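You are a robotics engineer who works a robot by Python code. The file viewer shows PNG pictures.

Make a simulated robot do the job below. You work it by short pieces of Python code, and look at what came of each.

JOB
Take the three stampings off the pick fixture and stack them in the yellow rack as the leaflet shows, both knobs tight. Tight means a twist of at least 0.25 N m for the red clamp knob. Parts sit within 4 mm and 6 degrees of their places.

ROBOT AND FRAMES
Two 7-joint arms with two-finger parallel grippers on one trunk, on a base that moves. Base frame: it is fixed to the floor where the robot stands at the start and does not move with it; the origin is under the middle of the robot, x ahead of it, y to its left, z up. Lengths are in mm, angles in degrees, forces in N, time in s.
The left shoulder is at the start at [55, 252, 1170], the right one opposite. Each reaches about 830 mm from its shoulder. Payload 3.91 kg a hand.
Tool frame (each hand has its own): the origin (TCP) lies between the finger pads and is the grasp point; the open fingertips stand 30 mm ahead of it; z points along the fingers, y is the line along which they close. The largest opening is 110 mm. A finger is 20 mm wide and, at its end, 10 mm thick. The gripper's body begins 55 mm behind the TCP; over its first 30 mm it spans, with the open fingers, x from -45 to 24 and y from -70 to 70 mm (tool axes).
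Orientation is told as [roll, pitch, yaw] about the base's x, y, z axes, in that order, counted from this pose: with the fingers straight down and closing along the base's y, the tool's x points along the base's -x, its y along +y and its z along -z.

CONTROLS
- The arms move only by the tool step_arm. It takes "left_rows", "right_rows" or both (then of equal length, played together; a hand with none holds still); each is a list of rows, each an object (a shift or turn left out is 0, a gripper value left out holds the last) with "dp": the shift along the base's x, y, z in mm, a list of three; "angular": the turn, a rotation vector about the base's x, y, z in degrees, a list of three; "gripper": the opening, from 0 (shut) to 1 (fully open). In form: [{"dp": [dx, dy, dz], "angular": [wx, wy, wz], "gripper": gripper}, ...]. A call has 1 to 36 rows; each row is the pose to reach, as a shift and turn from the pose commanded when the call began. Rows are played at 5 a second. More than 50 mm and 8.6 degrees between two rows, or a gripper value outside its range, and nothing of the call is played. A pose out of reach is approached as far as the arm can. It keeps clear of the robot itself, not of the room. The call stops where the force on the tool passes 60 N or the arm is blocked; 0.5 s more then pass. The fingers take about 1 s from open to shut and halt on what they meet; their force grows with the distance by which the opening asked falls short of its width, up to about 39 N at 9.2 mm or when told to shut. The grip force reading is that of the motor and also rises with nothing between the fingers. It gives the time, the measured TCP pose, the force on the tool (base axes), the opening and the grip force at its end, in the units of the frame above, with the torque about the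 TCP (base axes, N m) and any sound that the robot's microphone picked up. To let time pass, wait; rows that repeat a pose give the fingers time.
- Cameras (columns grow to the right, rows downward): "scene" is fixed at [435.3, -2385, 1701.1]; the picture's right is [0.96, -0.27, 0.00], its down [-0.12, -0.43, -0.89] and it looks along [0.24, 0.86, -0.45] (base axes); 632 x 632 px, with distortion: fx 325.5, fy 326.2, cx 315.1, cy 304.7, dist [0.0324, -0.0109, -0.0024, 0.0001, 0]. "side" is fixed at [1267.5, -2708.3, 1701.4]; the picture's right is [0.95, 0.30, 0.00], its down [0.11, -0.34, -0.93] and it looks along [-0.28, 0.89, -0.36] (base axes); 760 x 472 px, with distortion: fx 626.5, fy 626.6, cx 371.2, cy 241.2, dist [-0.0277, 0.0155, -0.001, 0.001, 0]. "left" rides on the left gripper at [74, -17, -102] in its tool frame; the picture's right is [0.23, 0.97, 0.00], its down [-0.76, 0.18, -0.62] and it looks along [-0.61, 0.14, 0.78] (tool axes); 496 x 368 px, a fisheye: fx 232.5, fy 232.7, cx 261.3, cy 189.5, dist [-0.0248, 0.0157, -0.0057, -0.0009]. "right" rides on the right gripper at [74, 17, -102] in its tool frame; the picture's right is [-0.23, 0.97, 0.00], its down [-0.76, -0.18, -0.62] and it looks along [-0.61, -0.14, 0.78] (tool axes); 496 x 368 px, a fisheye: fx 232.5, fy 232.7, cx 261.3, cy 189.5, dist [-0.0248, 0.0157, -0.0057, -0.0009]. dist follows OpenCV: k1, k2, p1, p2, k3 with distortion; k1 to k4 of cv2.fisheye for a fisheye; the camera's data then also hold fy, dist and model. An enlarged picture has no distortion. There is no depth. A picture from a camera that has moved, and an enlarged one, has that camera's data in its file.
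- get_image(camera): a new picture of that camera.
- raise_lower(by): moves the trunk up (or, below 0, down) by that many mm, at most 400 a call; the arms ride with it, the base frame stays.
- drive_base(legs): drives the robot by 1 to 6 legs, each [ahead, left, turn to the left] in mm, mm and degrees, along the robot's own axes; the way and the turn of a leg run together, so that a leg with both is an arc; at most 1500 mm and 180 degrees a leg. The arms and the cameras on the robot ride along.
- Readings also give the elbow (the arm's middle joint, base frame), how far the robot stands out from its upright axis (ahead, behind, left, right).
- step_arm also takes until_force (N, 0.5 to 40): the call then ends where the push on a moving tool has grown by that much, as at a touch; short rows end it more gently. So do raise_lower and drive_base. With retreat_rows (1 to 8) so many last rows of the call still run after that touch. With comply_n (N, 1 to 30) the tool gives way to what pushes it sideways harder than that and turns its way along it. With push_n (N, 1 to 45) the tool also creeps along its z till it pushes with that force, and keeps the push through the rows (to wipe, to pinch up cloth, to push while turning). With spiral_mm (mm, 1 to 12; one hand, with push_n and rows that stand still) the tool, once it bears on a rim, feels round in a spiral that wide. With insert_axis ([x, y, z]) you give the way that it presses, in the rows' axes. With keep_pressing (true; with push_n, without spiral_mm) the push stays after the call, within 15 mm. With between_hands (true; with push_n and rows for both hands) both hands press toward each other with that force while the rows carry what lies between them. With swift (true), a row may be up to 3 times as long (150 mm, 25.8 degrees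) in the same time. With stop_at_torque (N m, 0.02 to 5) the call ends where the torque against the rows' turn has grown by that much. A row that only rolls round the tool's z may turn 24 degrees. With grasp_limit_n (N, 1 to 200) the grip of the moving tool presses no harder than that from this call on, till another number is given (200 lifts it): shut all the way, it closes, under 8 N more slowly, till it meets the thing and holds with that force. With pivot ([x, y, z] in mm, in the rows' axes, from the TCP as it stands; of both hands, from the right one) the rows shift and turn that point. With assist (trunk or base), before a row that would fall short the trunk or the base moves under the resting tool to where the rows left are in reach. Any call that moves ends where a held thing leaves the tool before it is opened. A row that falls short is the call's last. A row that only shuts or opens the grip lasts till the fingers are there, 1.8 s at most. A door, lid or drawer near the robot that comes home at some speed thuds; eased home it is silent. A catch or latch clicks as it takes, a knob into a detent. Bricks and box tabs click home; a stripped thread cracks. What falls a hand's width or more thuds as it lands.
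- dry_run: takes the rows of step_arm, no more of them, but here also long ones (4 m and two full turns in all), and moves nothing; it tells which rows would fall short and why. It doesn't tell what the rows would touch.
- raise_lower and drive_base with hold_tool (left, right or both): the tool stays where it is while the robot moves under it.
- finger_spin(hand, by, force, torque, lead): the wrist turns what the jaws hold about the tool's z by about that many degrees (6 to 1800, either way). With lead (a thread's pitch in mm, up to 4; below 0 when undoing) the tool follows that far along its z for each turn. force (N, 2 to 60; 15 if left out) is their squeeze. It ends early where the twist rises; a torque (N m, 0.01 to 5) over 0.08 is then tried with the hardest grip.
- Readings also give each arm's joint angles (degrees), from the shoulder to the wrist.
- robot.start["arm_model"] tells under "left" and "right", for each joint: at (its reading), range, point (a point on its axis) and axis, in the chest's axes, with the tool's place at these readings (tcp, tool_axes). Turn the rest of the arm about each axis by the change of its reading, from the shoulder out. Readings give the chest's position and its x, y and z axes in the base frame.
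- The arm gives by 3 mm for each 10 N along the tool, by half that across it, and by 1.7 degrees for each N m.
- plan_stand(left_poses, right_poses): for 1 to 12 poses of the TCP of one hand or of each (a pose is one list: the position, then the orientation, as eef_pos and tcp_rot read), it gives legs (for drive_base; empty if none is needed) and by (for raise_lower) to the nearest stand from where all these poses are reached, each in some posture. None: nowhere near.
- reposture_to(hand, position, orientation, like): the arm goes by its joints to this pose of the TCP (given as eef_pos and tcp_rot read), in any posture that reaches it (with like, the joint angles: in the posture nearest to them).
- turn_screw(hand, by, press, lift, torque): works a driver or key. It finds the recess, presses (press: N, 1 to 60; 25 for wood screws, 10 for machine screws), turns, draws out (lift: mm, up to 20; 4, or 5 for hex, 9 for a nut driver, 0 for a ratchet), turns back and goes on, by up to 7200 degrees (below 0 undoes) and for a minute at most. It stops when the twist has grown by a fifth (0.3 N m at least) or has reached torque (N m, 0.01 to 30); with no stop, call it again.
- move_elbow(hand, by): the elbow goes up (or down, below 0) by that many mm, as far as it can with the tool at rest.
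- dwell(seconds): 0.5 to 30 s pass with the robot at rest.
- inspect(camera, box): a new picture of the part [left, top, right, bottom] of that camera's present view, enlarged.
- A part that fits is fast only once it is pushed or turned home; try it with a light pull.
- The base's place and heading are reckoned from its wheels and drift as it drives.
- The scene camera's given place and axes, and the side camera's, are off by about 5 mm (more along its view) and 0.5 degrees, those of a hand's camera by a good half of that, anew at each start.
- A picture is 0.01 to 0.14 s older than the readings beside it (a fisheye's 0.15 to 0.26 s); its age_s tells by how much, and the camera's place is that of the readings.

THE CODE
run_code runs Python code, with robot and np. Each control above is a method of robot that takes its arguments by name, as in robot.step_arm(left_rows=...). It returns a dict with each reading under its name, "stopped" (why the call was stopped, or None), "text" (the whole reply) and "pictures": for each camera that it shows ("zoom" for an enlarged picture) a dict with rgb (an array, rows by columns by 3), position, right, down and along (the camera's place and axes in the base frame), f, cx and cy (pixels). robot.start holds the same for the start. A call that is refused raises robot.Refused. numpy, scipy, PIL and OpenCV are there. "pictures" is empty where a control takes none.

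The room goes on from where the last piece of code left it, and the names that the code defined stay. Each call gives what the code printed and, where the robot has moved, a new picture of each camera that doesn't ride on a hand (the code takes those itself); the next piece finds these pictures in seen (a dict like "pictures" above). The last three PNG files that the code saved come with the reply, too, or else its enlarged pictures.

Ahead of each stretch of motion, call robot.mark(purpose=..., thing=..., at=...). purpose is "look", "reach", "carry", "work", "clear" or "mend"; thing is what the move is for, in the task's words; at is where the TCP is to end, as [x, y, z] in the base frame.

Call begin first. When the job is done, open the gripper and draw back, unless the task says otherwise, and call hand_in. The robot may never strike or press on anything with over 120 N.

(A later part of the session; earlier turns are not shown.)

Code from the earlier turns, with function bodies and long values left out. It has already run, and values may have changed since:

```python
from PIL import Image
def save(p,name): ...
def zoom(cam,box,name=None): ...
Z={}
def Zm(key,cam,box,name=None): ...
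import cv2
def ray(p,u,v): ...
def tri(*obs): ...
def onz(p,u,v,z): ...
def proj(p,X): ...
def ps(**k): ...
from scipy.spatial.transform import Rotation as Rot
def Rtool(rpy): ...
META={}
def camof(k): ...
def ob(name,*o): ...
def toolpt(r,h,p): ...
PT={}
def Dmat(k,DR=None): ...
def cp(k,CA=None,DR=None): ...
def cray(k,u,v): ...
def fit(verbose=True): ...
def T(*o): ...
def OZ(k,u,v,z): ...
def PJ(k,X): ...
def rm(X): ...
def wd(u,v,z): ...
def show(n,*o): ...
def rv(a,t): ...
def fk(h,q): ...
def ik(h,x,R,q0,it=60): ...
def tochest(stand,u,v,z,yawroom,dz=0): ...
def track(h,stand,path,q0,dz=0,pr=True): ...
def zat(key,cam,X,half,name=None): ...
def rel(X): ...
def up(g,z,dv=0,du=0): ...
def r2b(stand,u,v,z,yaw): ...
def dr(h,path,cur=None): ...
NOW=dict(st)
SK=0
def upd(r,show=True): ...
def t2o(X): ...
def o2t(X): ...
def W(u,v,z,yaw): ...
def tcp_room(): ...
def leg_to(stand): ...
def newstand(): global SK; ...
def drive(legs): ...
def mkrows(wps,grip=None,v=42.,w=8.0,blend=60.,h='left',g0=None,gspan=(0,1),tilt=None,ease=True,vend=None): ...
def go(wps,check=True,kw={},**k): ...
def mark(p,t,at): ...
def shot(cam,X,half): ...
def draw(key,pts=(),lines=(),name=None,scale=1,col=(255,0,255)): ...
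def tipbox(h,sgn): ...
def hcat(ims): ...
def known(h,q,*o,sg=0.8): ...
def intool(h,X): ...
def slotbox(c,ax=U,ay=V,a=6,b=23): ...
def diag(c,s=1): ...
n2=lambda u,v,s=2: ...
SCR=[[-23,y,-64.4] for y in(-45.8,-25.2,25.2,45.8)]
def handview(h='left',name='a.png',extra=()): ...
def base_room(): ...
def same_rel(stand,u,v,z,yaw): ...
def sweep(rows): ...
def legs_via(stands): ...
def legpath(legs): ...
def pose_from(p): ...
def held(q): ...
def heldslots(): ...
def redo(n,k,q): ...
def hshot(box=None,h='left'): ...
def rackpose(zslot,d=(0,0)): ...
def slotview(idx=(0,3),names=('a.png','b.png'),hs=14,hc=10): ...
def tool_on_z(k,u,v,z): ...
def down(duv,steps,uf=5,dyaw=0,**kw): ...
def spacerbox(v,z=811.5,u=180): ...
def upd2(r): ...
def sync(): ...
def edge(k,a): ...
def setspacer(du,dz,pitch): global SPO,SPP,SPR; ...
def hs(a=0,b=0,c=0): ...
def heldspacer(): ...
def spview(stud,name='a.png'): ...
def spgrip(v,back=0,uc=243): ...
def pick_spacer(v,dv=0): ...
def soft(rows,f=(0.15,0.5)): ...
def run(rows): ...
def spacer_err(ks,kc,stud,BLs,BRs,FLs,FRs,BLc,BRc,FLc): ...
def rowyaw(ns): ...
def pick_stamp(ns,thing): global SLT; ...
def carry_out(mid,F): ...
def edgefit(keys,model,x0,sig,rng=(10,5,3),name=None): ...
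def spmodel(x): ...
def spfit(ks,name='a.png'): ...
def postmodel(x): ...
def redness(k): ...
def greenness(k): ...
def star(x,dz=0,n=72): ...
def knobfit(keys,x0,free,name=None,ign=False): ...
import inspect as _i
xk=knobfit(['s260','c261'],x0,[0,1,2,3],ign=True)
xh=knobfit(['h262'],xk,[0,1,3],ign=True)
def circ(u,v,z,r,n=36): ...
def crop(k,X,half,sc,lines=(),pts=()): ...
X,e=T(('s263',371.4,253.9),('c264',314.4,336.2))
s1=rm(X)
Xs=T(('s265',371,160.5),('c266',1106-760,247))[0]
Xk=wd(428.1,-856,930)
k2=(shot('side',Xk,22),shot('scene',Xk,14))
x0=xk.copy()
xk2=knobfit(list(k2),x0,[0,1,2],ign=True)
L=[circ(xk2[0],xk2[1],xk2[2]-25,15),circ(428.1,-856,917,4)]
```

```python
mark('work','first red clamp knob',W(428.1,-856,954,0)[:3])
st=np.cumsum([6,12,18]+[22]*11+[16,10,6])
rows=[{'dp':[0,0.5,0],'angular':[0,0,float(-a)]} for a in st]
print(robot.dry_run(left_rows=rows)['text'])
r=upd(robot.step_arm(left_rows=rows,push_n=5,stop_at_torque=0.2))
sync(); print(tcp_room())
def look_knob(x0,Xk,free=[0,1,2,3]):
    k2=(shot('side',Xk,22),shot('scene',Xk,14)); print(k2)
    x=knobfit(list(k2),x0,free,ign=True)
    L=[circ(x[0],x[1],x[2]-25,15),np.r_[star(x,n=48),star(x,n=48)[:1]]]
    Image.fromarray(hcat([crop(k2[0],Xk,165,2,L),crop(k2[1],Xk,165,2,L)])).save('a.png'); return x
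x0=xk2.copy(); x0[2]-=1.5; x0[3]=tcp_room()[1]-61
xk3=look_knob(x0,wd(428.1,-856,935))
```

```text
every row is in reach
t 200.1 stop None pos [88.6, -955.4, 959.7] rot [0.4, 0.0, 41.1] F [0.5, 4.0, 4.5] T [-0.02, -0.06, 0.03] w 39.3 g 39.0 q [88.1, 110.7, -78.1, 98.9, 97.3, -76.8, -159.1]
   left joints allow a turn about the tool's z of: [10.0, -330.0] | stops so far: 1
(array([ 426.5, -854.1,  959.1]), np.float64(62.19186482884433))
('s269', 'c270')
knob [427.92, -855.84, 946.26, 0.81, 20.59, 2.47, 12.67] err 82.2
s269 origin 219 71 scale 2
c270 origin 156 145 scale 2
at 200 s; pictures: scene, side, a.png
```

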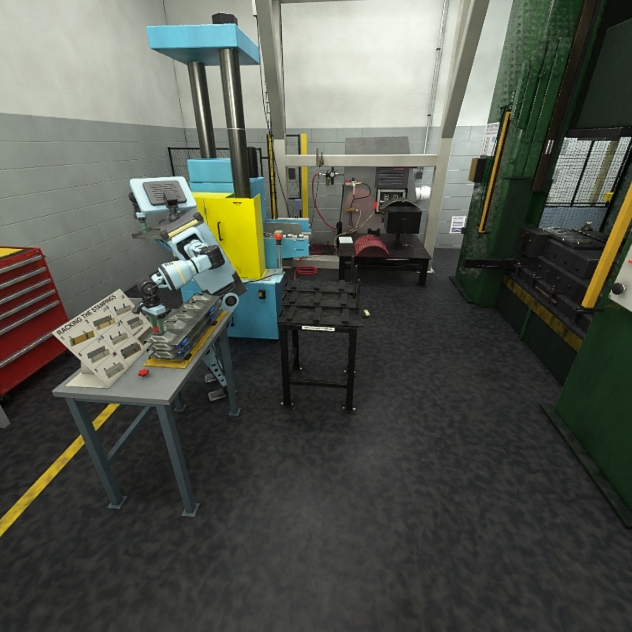

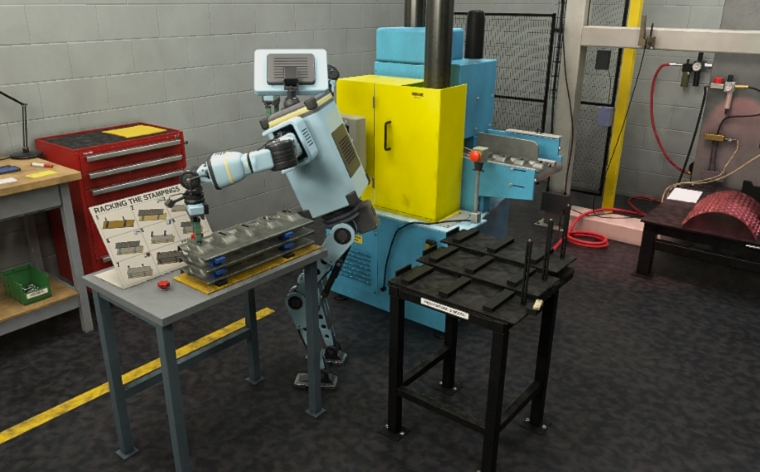

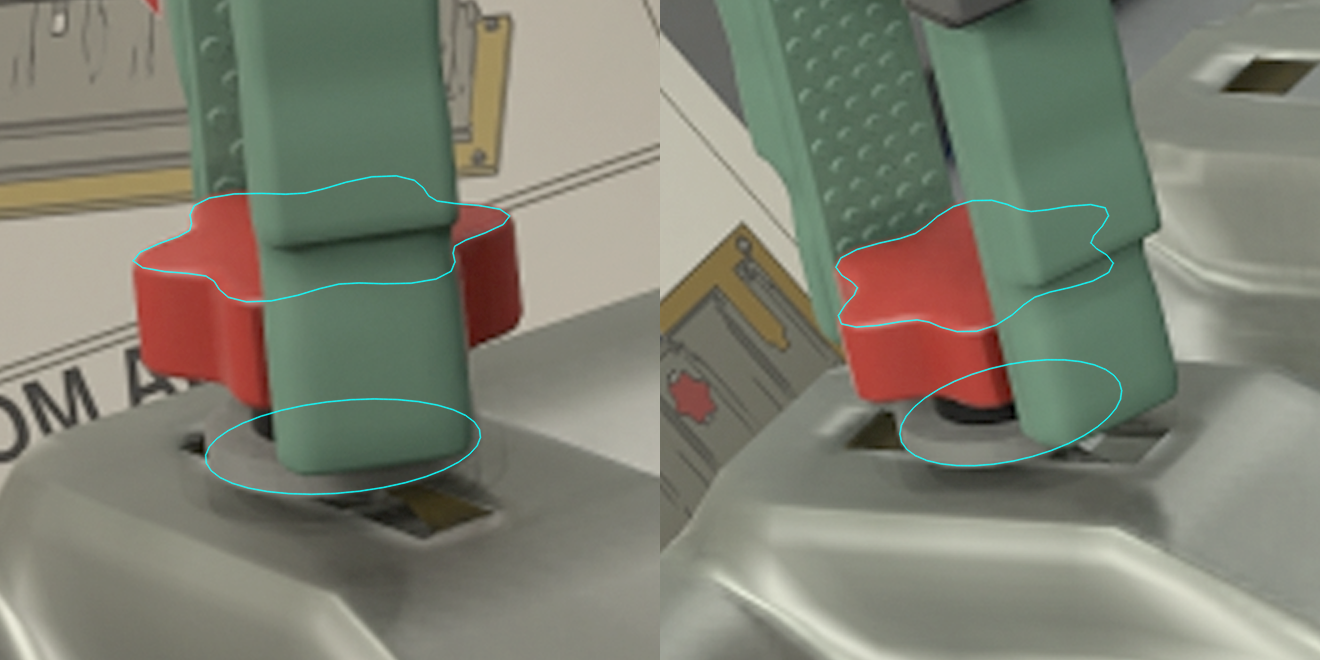

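```python
r=upd(robot.finger_spin(hand='left',by=720,force=15,torque=0.45,lead=1.25))
print(r['text'])
sync(); print(tcp_room())
x0=xk3.copy(); x0[2]-=2.5
best=None
k2=(shot('side',wd(428.1,-856,935),22),shot('scene',wd(428.1,-856,935),14))
for ph in (0,20,40):
    x0[3]=ph; knobfit(list(k2),x0,[0,1,2,3],ign=True)
Image.fromarray(hcat([crop(k,wd(428.1,-856,935),165,2) for k in k2])).save('a.png')
```

```text
t 256.1 stop None pos [88.5, -956.1, 955.8] rot [-1.0, -0.4, -139.1] F [0.6, 0.3, 0.3] T [0.01, -0.01, -0.01] w 60.9 g 0.0 q [48.4, 117.5, -58.4, 98.9, 114.6, -57.8, 14.9]
   stops so far: 1 | fingers rolled: 720.0 | strokes: 6
time: 256.1
left_eef_pos: [88.5, -956.1, 955.8]
left_tcp_rot: [-1.0, -0.4, -139.1]
left_wrist_force: [0.6, 0.3, 0.3]
left_mean force: [-0.1, -0.06, 0.12]
left_torque: [0.01, -0.01, -0.01]
left_width: 60.9
left_grip_force: 0.0
left_joint angles: [48.4, 117.5, -58.4, 98.9, 114.6, -57.8, 14.9]
left_elbow: [323.4, -817.8, 1294.0]
right_eef_pos: [-78.7, 15.1, 1189.4]
right_tcp_rot: [0.0, 0.0, -171.6]
right_wrist_force: [-0.6, 1.0, 0.0]
right_mean force: [0.1, -0.05, -0.01]
right_torque: [0.03, 0.01, -0.02]
right_width: 109.9
right_grip_force: 0.1
right_joint angles: [28.8, 119.2, 27.1, 131.0, -47.0, 92.5, -132.1]
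right_elbow: [109.0, 257.8, 1345.8]
trunk travel left (down, up): [-431.0, 84.0]
robot x, y, heading: [249.7, -261.7, -171.4]
stands out: [339.0, 280.0, 723.0, 616.0]
chest position: [216.5, -268.1, 1178.2]
chest axes: [[-0.9082, -0.1349, -0.3963], [0.147, -0.9891, 0.0], [-0.392, -0.0582, 0.9181]]
stops so far: 1
fingers rolled: 720.0
strokes: 6
(array([ 426.6, -855.1,  956.1]), np.float64(-117.98597586257044))
knob [427.74, -855.71, 943.7, 1.41, 20.59, 2.47, 12.67] err 72.5
knob [427.76, -855.73, 943.71, 1.4, 20.59, 2.47, 12.67] err 72.8
knob [427.78, -855.74, 943.72, 61.39, 20.59, 2.47, 12.67] err 72.8
s271 origin 219 71 scale 2
c272 origin 156 145 scale 2
at 256 s; pictures: scene, side, a.png
```

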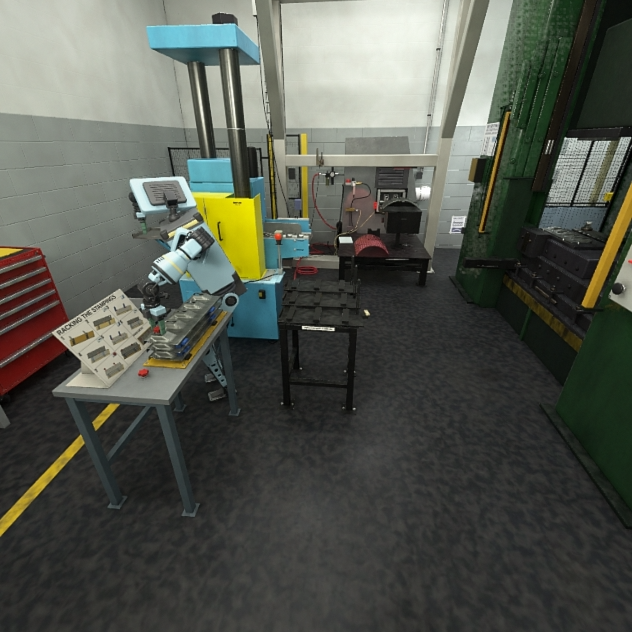

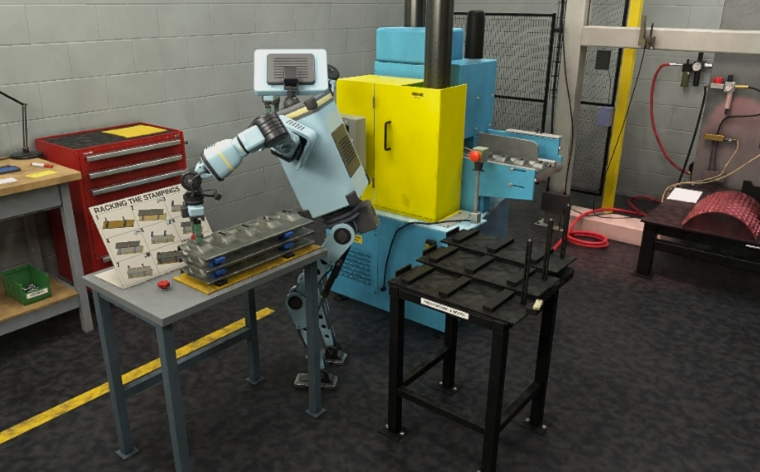

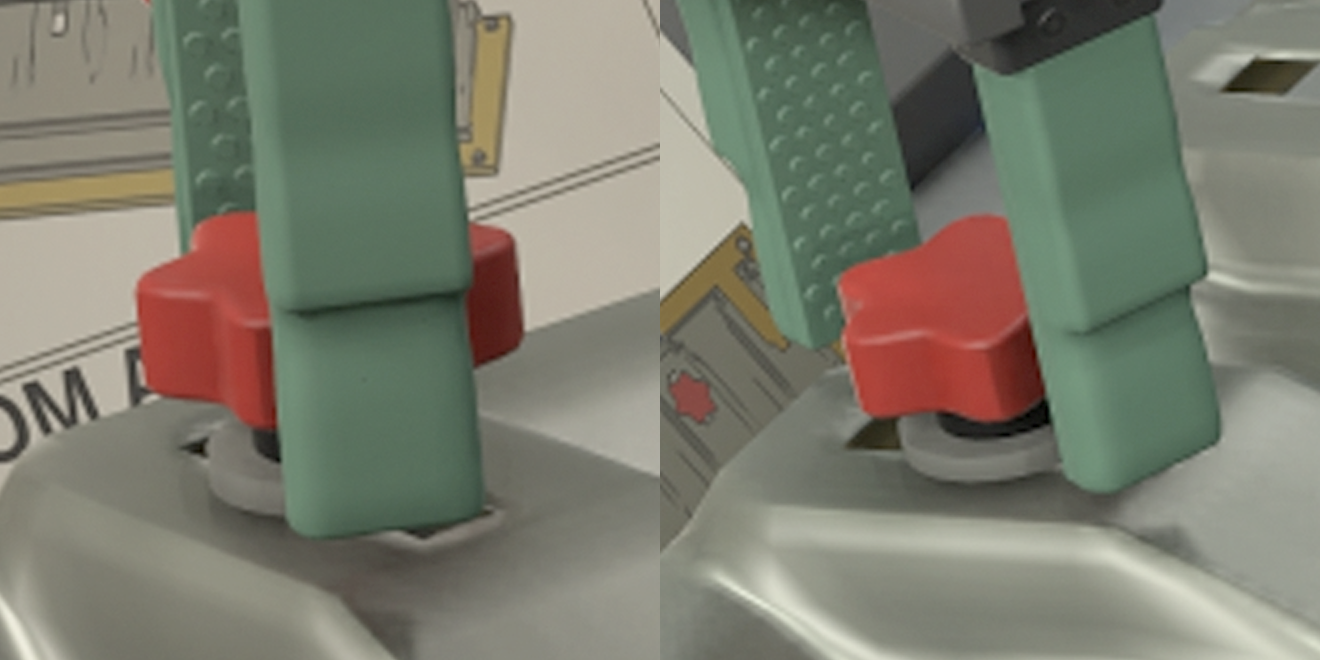

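```python
ks=handview(name='a.png')
k=hshot([190,90,330,230]); print(k)
xk4=np.array([427.75,-855.72,943.7,1.4,20.59,2.47,12.67])
xh=knobfit([k],xk4,[0,1,3],ign=True,name='b.png')
t,Rt=META[k][2:4]; R_,t_=Dmat(SK); Xo=R_.T@(wd(*xh[:3])-t_); print('knob top in tool',Rt.T@(Xo-t), 'tcp',rm(o2t(t)))
print(NOW['left_tcp_rot'])
```

```text
('s273', 'c274')
h275
knob [427.09, -855.85, 943.7, 2.03, 20.59, 2.47, 12.67] err 1419.8
knob top in tool [-0.3  0.6 12.7] tcp [ 427.  -855.3  956.4]
[-1.021817707524525, -0.3740777352399113, -139.04849185574383]
at 256 s; pictures: a.png, b.png
```

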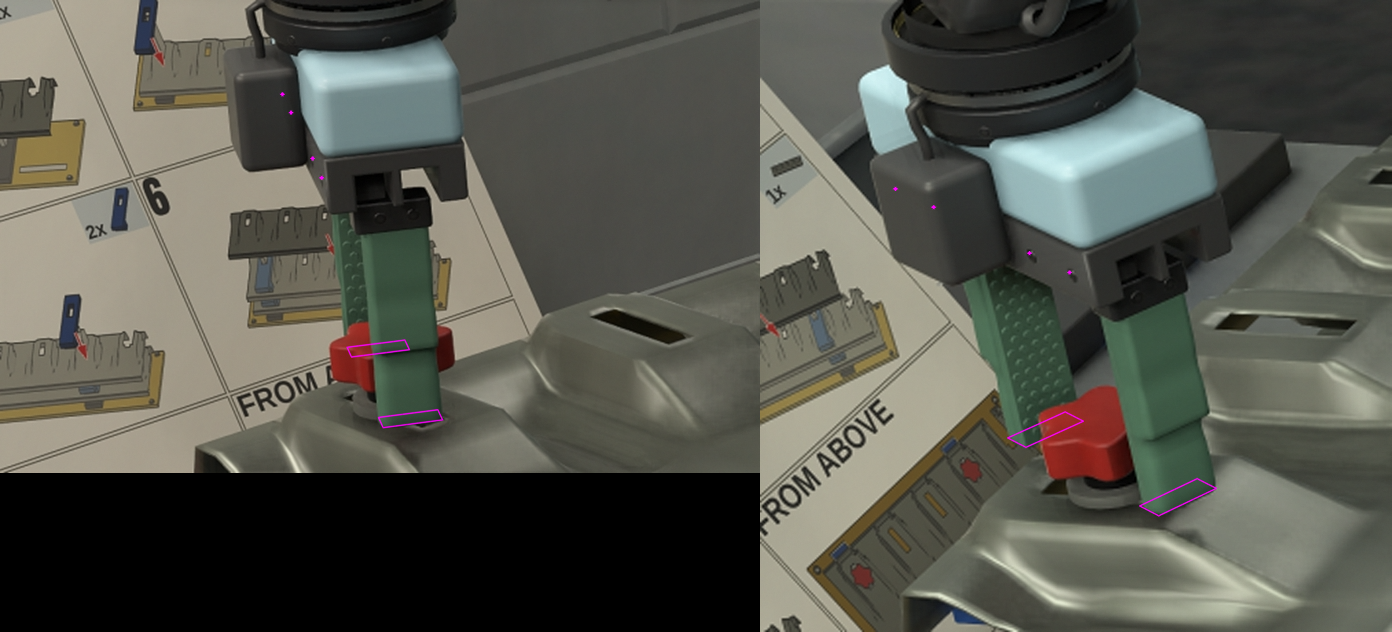

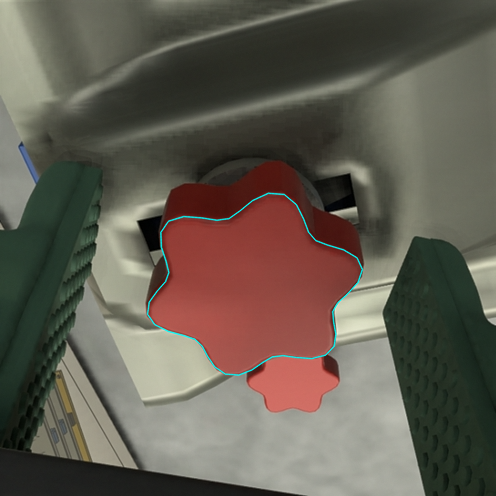

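```python
def prof(total,top=22.):
    n=1
    while True:
        i=np.arange(n); p=np.minimum(1,np.minimum((i+1)/2.5,(n-i)/3.))
        if p.sum()*top>=total: break
        n+=1
    return np.cumsum(p)/p.sum()*total
def wind(back,first_open=False,level=False,dp=(0,0,0),lim=18):
    rpy=NOW['left_tcp_rot']; Rc=Rtool(rpy); rows=[]
    if first_open: rows.append({'gripper':49/110})
    for a in prof(back):
        f=a/back
        if level:
            v=Rot.from_matrix(Rtool([rpy[0]*(1-f),rpy[1]*(1-f),rpy[2]+a])@Rc.T).as_rotvec(degrees=True)
            if v[2]<0: v=v*(1-360/np.linalg.norm(v))
        else: v=np.array([0,0,a])
        rows.append({'dp':(np.array(dp)*f).tolist(),'angular':np.round(v,3).tolist(),'gripper':49/110})
    rows.append({**rows[-1],'gripper':0.0})
    t=robot.dry_run(left_rows=rows)['text']
    if 'every row is in reach' not in t: print('DRY',t); return None
    return upd(robot.step_arm(left_rows=rows,grasp_limit_n=lim))
def turn(fwd,tq=0.12,top=22.):
    rows=[{'dp':[0,0,float(-a/360*1.25)],'angular':[0,0,float(-a)]} for a in prof(fwd,top)]
    t=robot.dry_run(left_rows=rows)['text']
    if 'every row is in reach' not in t: print('DRY',t); return None
    return upd(robot.step_arm(left_rows=rows,stop_at_torque=tq))
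r=wind(120,level=True)
if r: r=turn(300,top=18)
sync(); print(tcp_room())
x0=xk4.copy(); x0[2]-=1
xk5=look_knob(x0,wd(428.1,-856,935))
```

```text
t 259.1 stop None pos [87.8, -956.3, 956.2] rot [0.2, -0.4, -19.2] F [-0.1, -0.2, 0.4] T [0.02, 0.01, 0.01] w 39.7 g 18.9 q [26.7, 125.3, -51.9, 99.0, 130.7, -46.8, 126.2]
   left joints allow a turn about the tool's z of: [310.0, -70.0] | stops so far: 1
t 263.3 stop None pos [88.6, -956.1, 956.1] rot [0.2, -0.4, 40.6] F [0.3, 0.3, 0.2] T [0.03, 0.03, 0.05] w 39.7 g 19.4 q [66.2, 113.1, -66.0, 98.9, 104.8, -67.8, -161.1]
   left joints allow a turn about the tool's z of: [10.0, -360.0] | stops so far: 1
(array([ 426.9, -854.1,  955.2]), np.float64(61.64818696342465))
('s276', 'c277')
knob [427.83, -855.75, 942.67, 1.03, 20.59, 2.47, 12.67] err 73.3
s276 origin 219 71 scale 2
c277 origin 156 145 scale 2
at 263 s; pictures: scene, side, a.png
```

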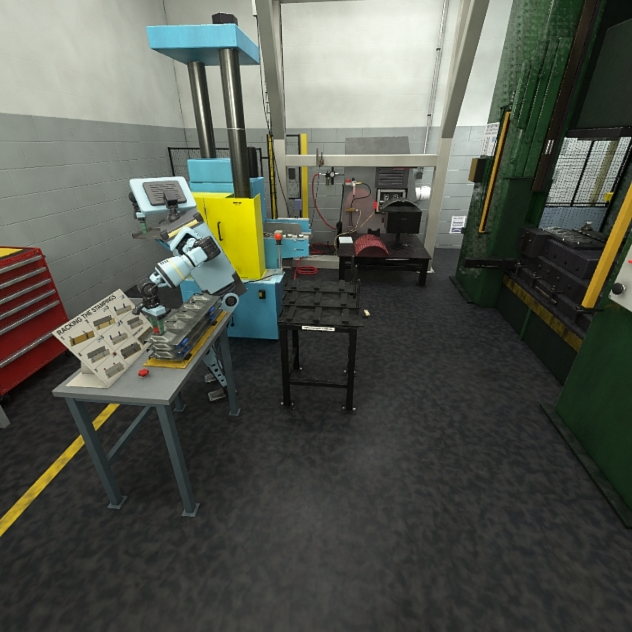

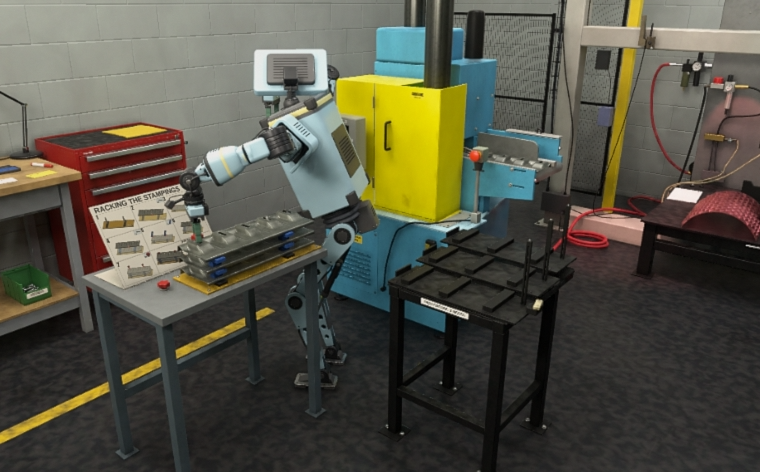

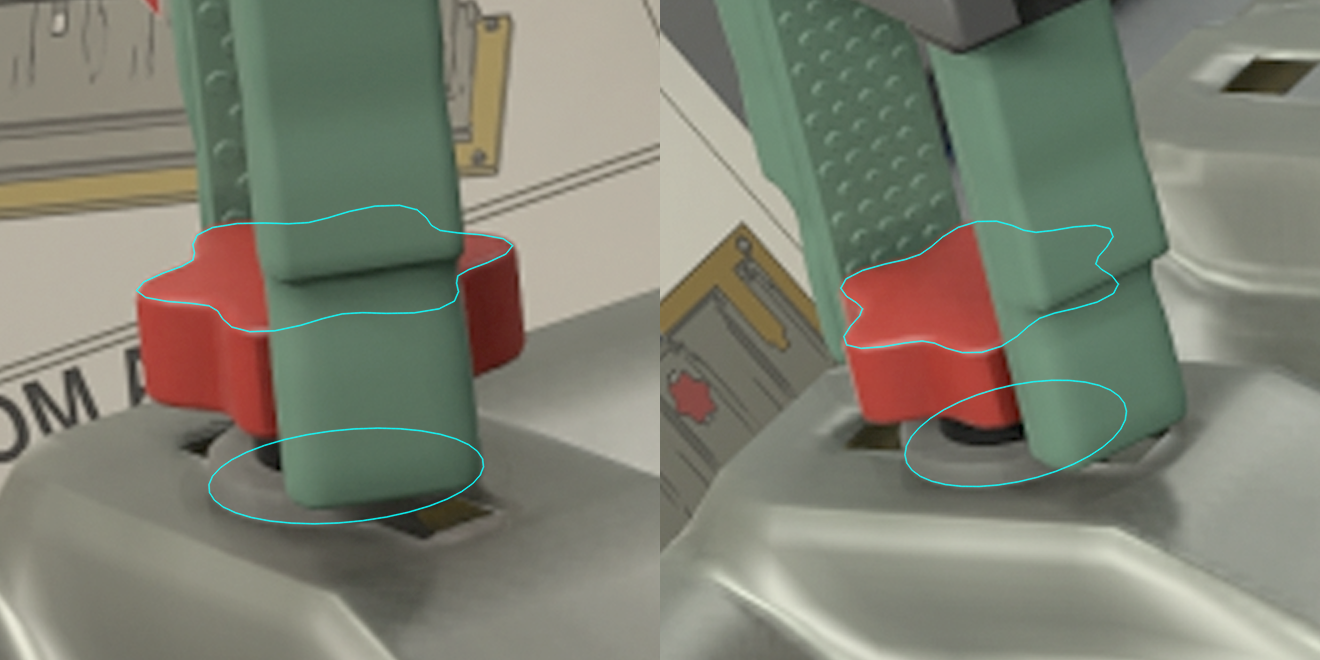

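```python
r=wind(300,first_open=True)
if r: r=turn(300,top=11)
sync(); print(tcp_room())
x0=xk5.copy(); x0[2]-=.7; x0[3]=(tcp_room()[1]-61+30)%60-30
xk6=look_knob(x0,wd(428.1,-856,935))
```

```text
t 268.3 stop None pos [87.4, -956.2, 954.9] rot [0.2, -0.2, -19.0] F [-0.7, -0.1, 0.0] T [0.01, 0.03, 0.0] w 39.7 g 18.9 q [27.8, 124.4, -51.8, 98.9, 129.0, -47.5, 127.7]
   left joints allow a turn about the tool's z of: [310.0, -70.0] | stops so far: 1
t 272.0 stop stopped in row 16 (left hand): the torque grew by the amount asked; the commanded pose is now the measured one pos [87.3, -957.0, 953.0] rot [0.1, -0.3, -169.9] F [-0.1, -0.2, -0.5] T [-0.04, -0.01, -0.16] w 39.6 g 19.2 q [53.7, 115.9, -60.4, 99.5, 110.0, -60.8, -13.3]
   left joints allow a turn about the tool's z of: [160.0, -220.0] | stops so far: 1 | stopped in row 16 (left hand): the torque grew by the amount asked; the commanded pose is now the measured one
(array([ 426.2, -855.4,  953.5]), np.float64(-148.84599924278567))
('s278', 'c279')
knob [427.4, -855.35, 941.99, -29.7, 20.59, 2.47, 12.67] err 63.5
s278 origin 219 71 scale 2
c279 origin 156 145 scale 2
at 272 s; pictures: scene, side, a.png
```

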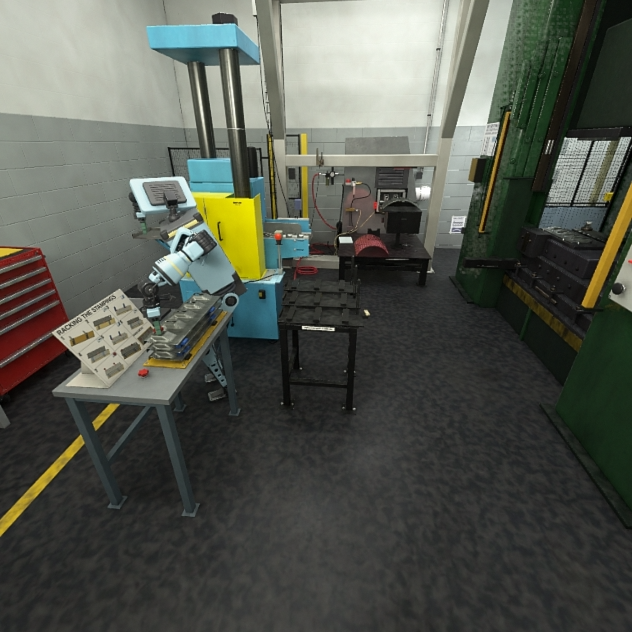

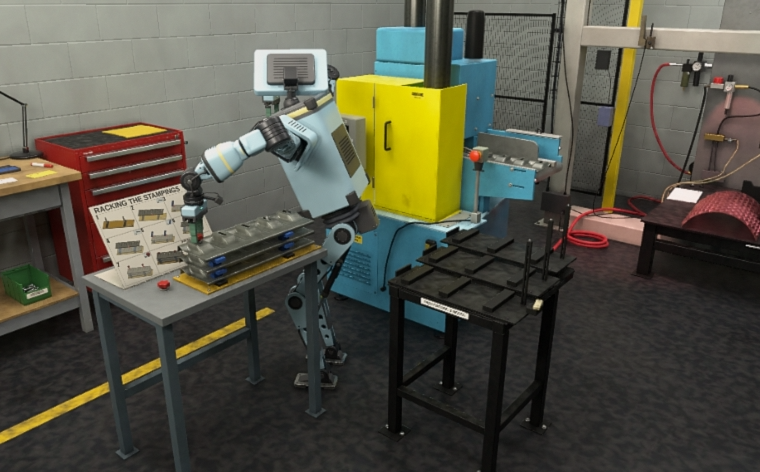

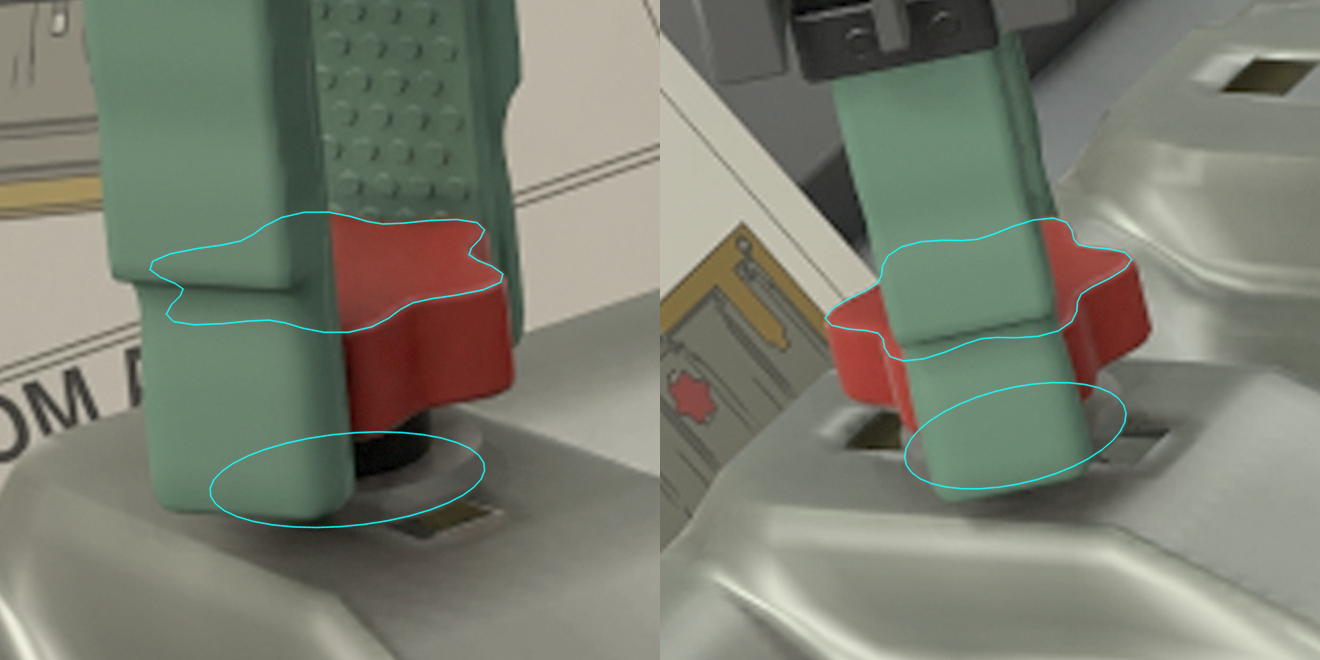

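```python
rows=[{'angular':[0,0,-a],'gripper':0.0} for a in (1.5,3,4.5,6,6,6)]
r=upd(robot.step_arm(left_rows=rows,grasp_limit_n=200,stop_at_torque=0.7))
print([l for l in r['text'].split('\n') if l.startswith('left') and ('mean' in l or 'torque' in l)])
```

```text
t 273.3 stop None pos [87.3, -957.0, 953.0] rot [0.4, -0.3, -175.4] F [-0.2, -1.5, 0.8] T [0.5, -0.06, 0.01] w 39.5 g 37.2 q [54.4, 115.8, -60.7, 99.5, 109.7, -61.0, -18.6]
   left joints allow a turn about the tool's z of: [150.0, -220.0] | stops so far: 1
['left_mean force: [0.17, -0.46, 0.26]', 'left_torque: [0.5, -0.06, 0.01]']
at 273 s; pictures: scene, side
```

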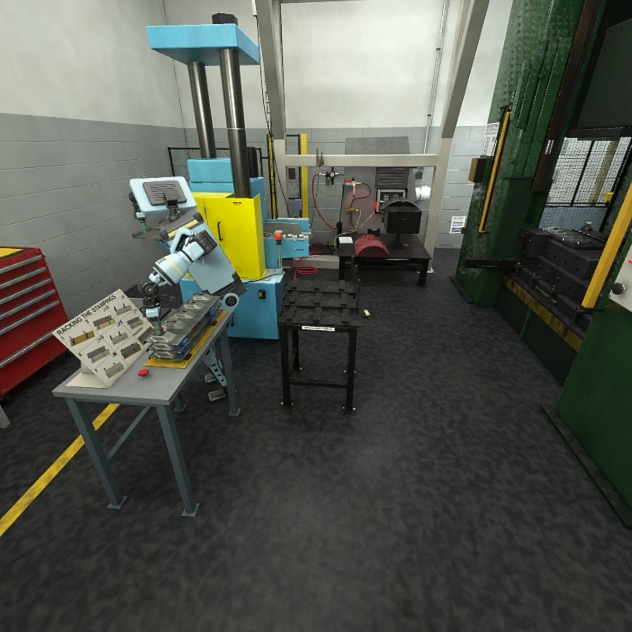

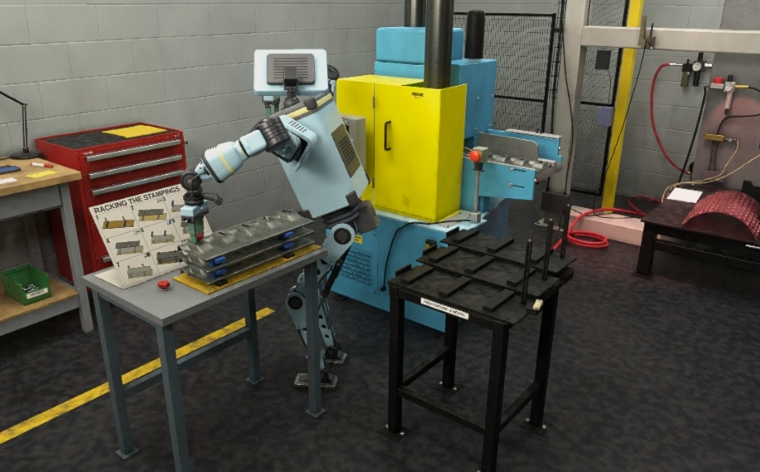

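```python
r=upd(robot.dwell(seconds=0.5))
sync(); print(tcp_room())
x0=xk6.copy(); x0[3]-=5
xk7=look_knob(x0,wd(428.1,-856,935))
k=hshot([190,90,330,230]); print(k)
xh=knobfit([k],xk7,[0,1,3],ign=True)
Image.fromarray(draw(k,scale=2)).save('b.png')
```

```text
t 273.8 stop None pos [87.3, -957.0, 953.0] rot [0.4, -0.3, -175.4] F [0.3, -2.8, -0.3] T [0.17, 0.11, 0.17] w 39.5 g 37.5 q [54.3, 115.8, -60.7, 99.5, 109.7, -61.1, -18.7]
   stops so far: 1
(array([ 425.5, -854.9,  953.8]), np.float64(-154.35854857837697))
('s280', 'c281')
knob [427.49, -855.4, 941.96, -35.17, 20.59, 2.47, 12.67] err 77.4
s280 origin 219 71 scale 2
c281 origin 156 145 scale 2
h282
knob [424.74, -854.94, 941.96, -35.37, 20.59, 2.47, 12.67] err 331.6
at 274 s; pictures: scene, side, a.png, b.png
```

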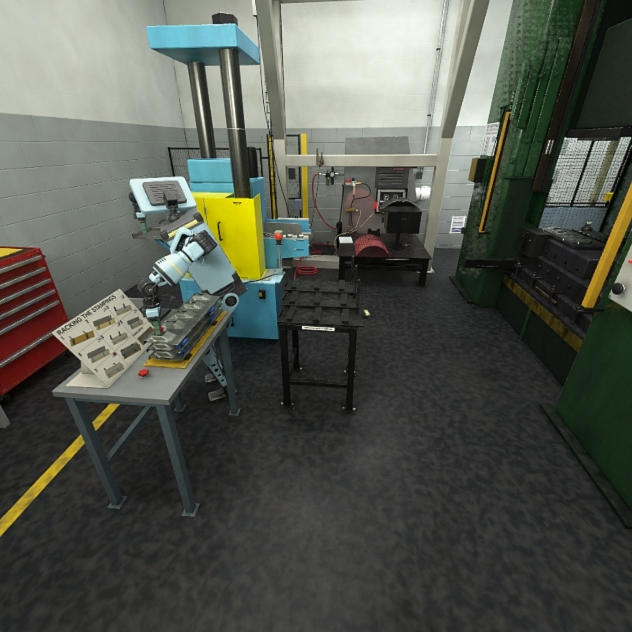

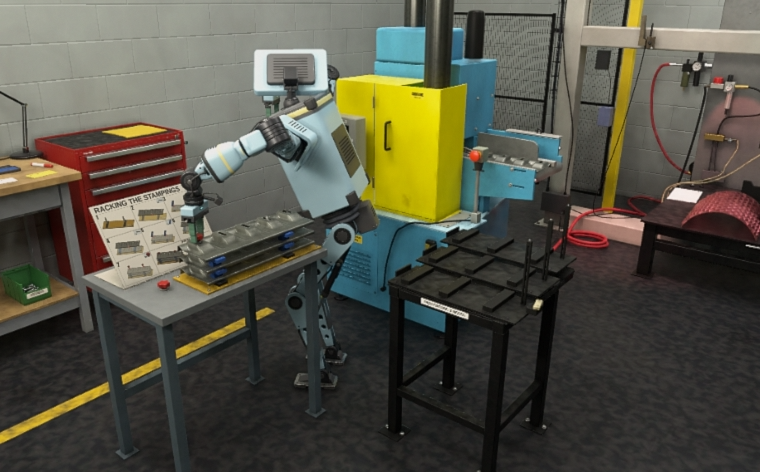

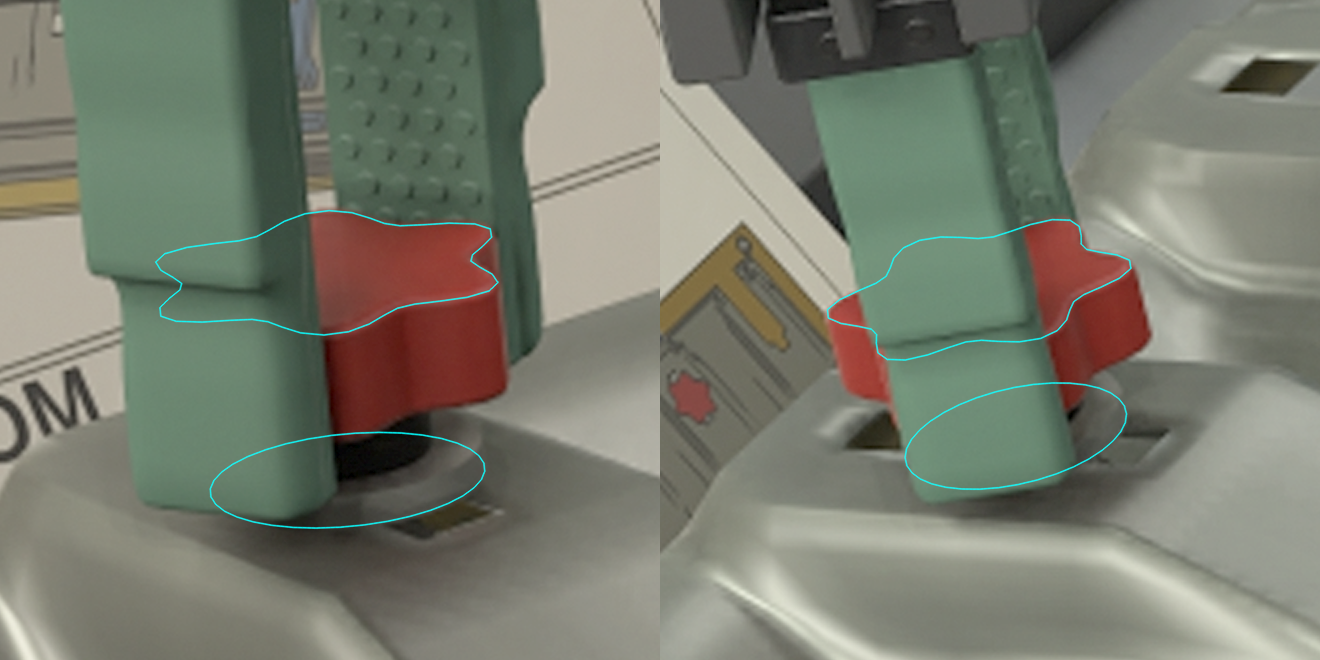

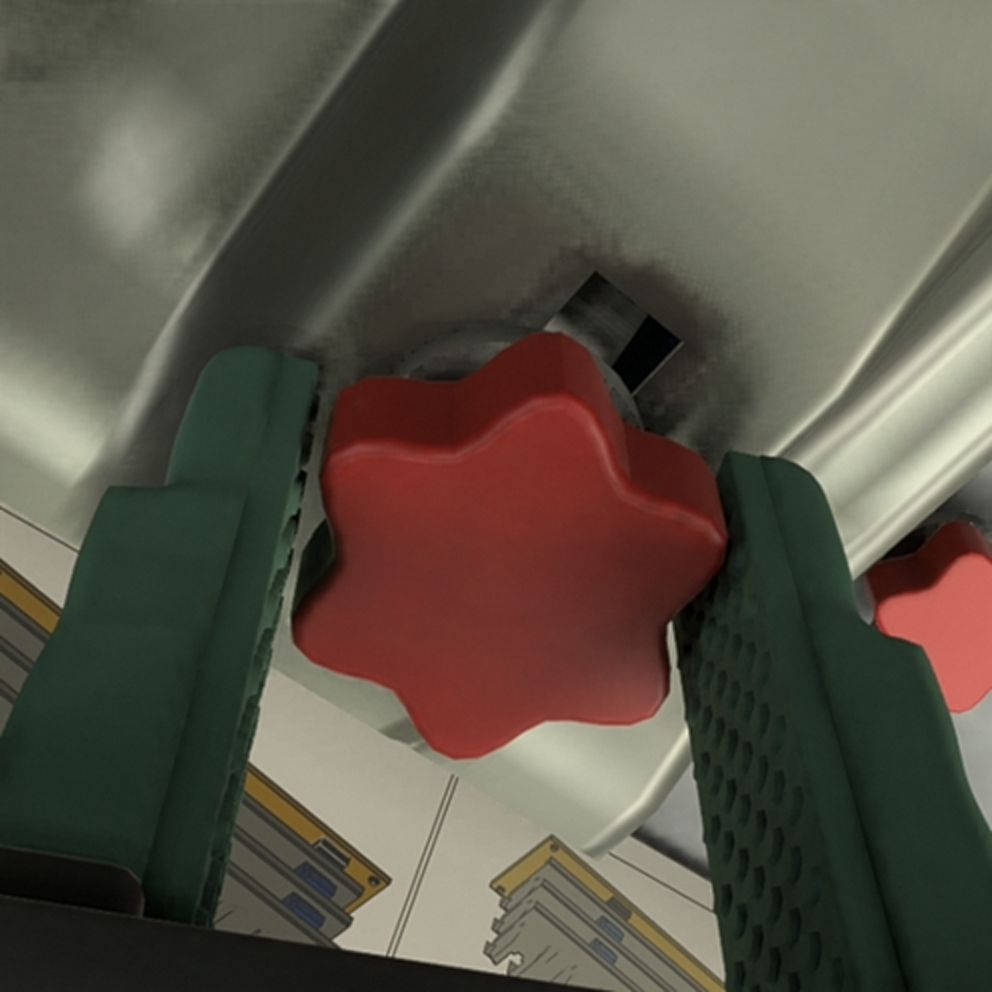

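```python
rows=[{'angular':[0,0,-a]} for a in (2,4,6,8,10,12,12,12)]
r=upd(robot.step_arm(left_rows=rows,stop_at_torque=0.6))
TT=[r['left_torque']]
for i in range(4):
    g=robot.get_image(camera='left')
    TT.append(g.get('left_torque'))
print(TT); print(g['text'])
```

```text
t 275.5 stop None pos [87.4, -957.1, 953.0] rot [0.3, -0.5, 172.7] F [-2.8, -1.4, 0.4] T [0.62, -0.14, 0.21] w 39.5 g 37.2 q [55.8, 115.6, -61.6, 99.5, 109.3, -61.5, -30.6]
   left joints allow a turn about the tool's z of: [140.0, -230.0] | stops so far: 1
[[0.62, -0.14, 0.21], None, None, None, None]
taken
at 276 s; pictures: scene, side
```

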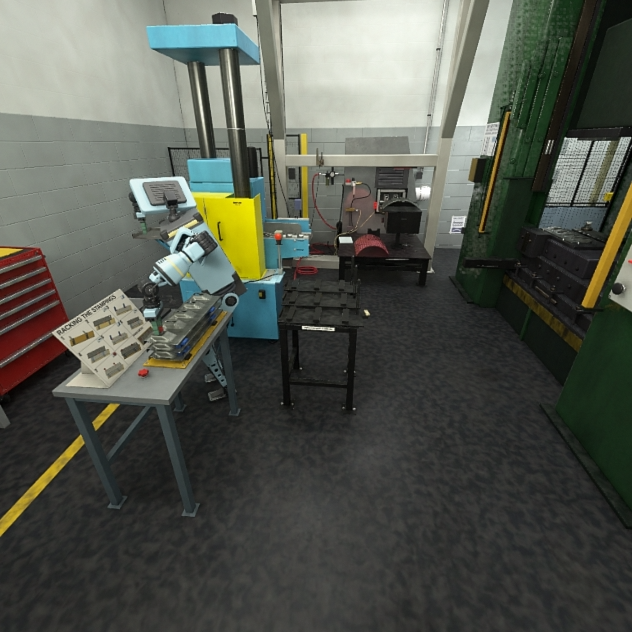

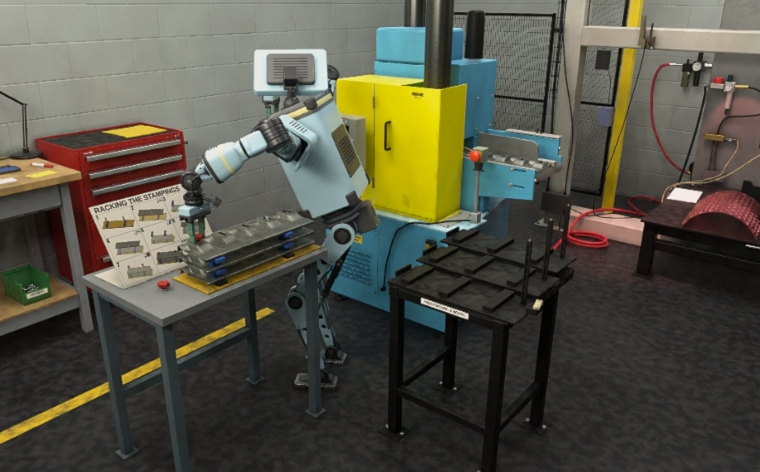

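```python
rows=[{'angular':[0,0,-float(a)]} for a in list(np.arange(3,30.1,3))+[30,30]]
r=upd(robot.step_arm(left_rows=rows,stop_at_torque=0.5))
r=upd(robot.dwell(seconds=0.5))
```

```text
t 279.2 stop None pos [87.3, -957.6, 953.5] rot [0.0, -0.3, 143.6] F [1.0, -0.6, 0.7] T [0.42, -0.2, 0.47] w 39.3 g 37.5 q [58.7, 114.6, -62.7, 99.0, 108.1, -63.6, -59.4]
   left joints allow a turn about the tool's z of: [110.0, -260.0] | stops so far: 1
t 279.7 stop None pos [87.2, -957.5, 953.5] rot [-0.1, -0.3, 143.3] F [0.6, -1.3, -0.1] T [0.45, -0.18, 0.37] w 39.3 g 36.6 q [58.7, 114.7, -62.7, 99.1, 108.0, -63.5, -59.7]
   stops so far: 1
at 280 s; pictures: scene, side
```

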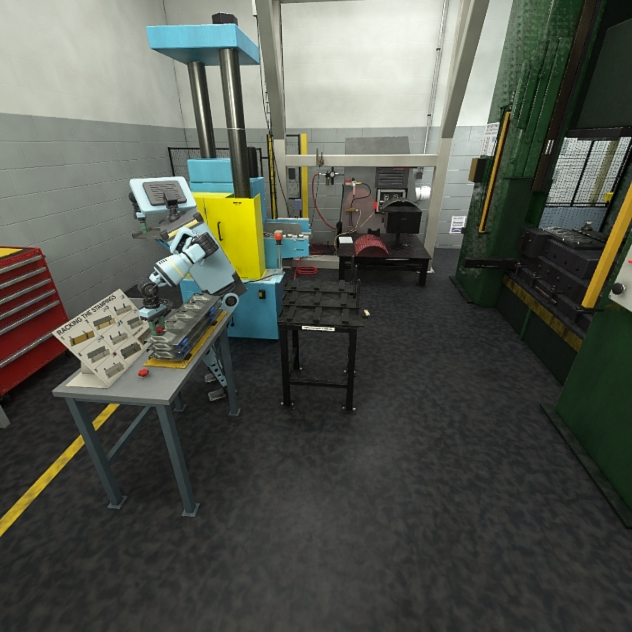

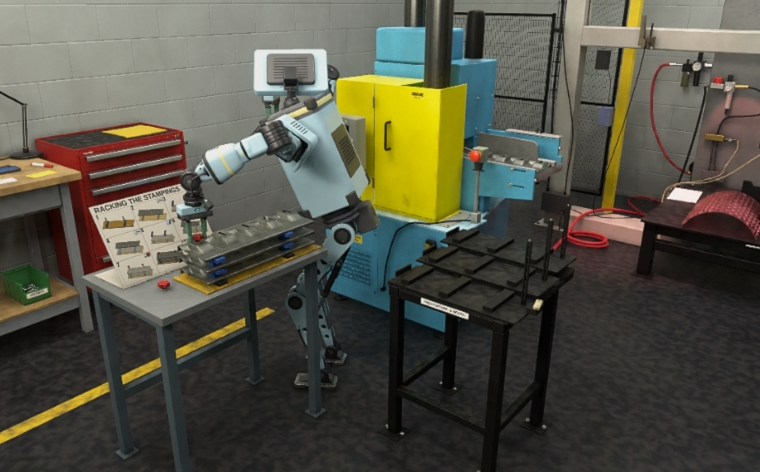

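```python
sync(); print(tcp_room())
x0=xk7.copy(); x0[3]=-16.5
xk8=look_knob(x0,wd(428.1,-856,935))
print(base_room(), NOW['left_joint angles'])
```

```text
(array([ 426.2, -855.4,  953.6]), np.float64(164.33835987862534))
('s283', 'c284')
knob [427.56, -855.43, 941.75, -10.42, 20.59, 2.47, 12.67] err 368.4
s283 origin 219 71 scale 2
c284 origin 156 145 scale 2
(np.float64(327.0662960803347), np.float64(-148.85952402171273), np.float64(-150.4374840068266)) [58.7, 114.7, -62.7, 99.1, 108.0, -63.5, -59.7]
at 280 s; pictures: a.png
```

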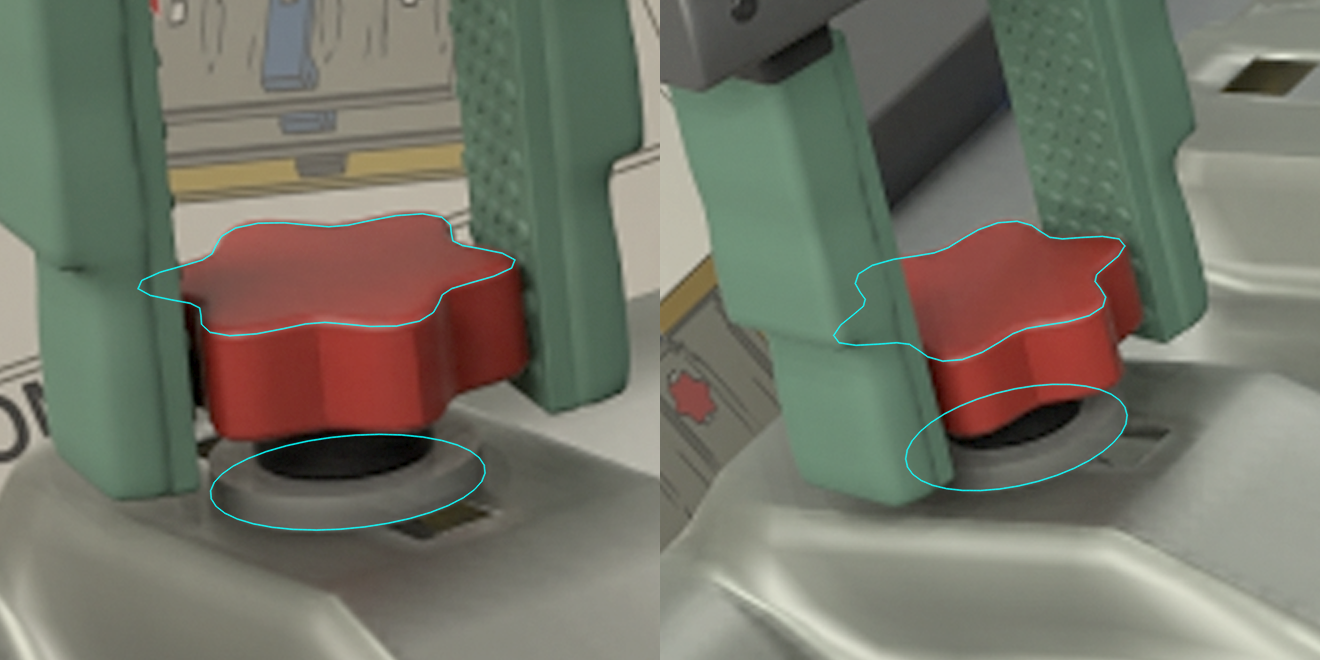

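```python
Z['sM']=zoom('side',[300,20,560,340]); Z['cM']=zoom('scene',[150,170,330,350])
print(Z['sM']['rgb'].shape,Z['cM']['rgb'].shape)
print({k:np.round(rm(v)).tolist() for k,v in PT.items() if not k.startswith('k')})
print(rm(o2t(NOW['right_eef_pos'])),rm(o2t(NOW['right_elbow'])))
Image.fromarray(hcat([cv2.resize(Z[k]['rgb'],None,fx=1.2,fy=1.2) for k in('sM','cM')])).save('a.png')
```

```text
(473, 760, 3) (632, 632, 3)
{'A1': [918.0, -192.0, 755.0], 'A2': [1025.0, -192.0, 755.0], 'A3': [1132.0, -192.0, 755.0], 'A4': [1239.0, -193.0, 755.0], 'B1': [901.0, 18.0, 771.0], 'B2': [1008.0, 18.0, 771.0], 'B3': [1115.0, 17.0, 771.0], 'B4': [1221.0, 17.0, 771.0], 'C1': [880.0, 231.0, 786.0], 'C2': [988.0, 230.0, 786.0], 'C3': [1094.0, 230.0, 786.0], 'C4': [1200.0, 230.0, 786.0], 'postA': [1346.0, -184.0, 948.0], 'postB': [1328.0, 30.0, 962.0], 'fb1': [884.0, -312.0, 707.0], 'fb2': [1354.0, -315.0, 707.0], 'stud1': [428.0, -855.0, 926.0], 'stud2': [429.0, -534.0, 927.0], 'b1': [373.0, -914.0, 791.0], 'b2': [548.0, -915.0, 791.0], 'b3': [551.0, -391.0, 791.0], 'b4': [375.0, -390.0, 791.0], 'sp4s': [182.0, -423.0, 812.0], 'sp3s': [180.0, -486.0, 811.0], 'sp3a': [123.0, -503.0, 811.0], 'sp4a': [124.0, -437.0, 811.0], 'sp3c': [303.0, -504.0, 813.0], 'sp2c': [304.0, -571.0, 813.0], 'estop': [678.0, 605.0, 993.0], 'pressc': [-202.0, 465.0, 625.0], 'pbolt': [-133.0, 462.0, 505.0], 'fR': [408.0, -258.0, 1160.0], 'fL': [456.0, 94.0, 1075.0], 'fR2': [365.0, -146.0, 1160.0], 'fL2': [412.0, 206.0, 1076.0]}
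[ -78.8   -8.7 1189.4] [   9.1  285.4 1345.8]
at 280 s; pictures: a.png
```

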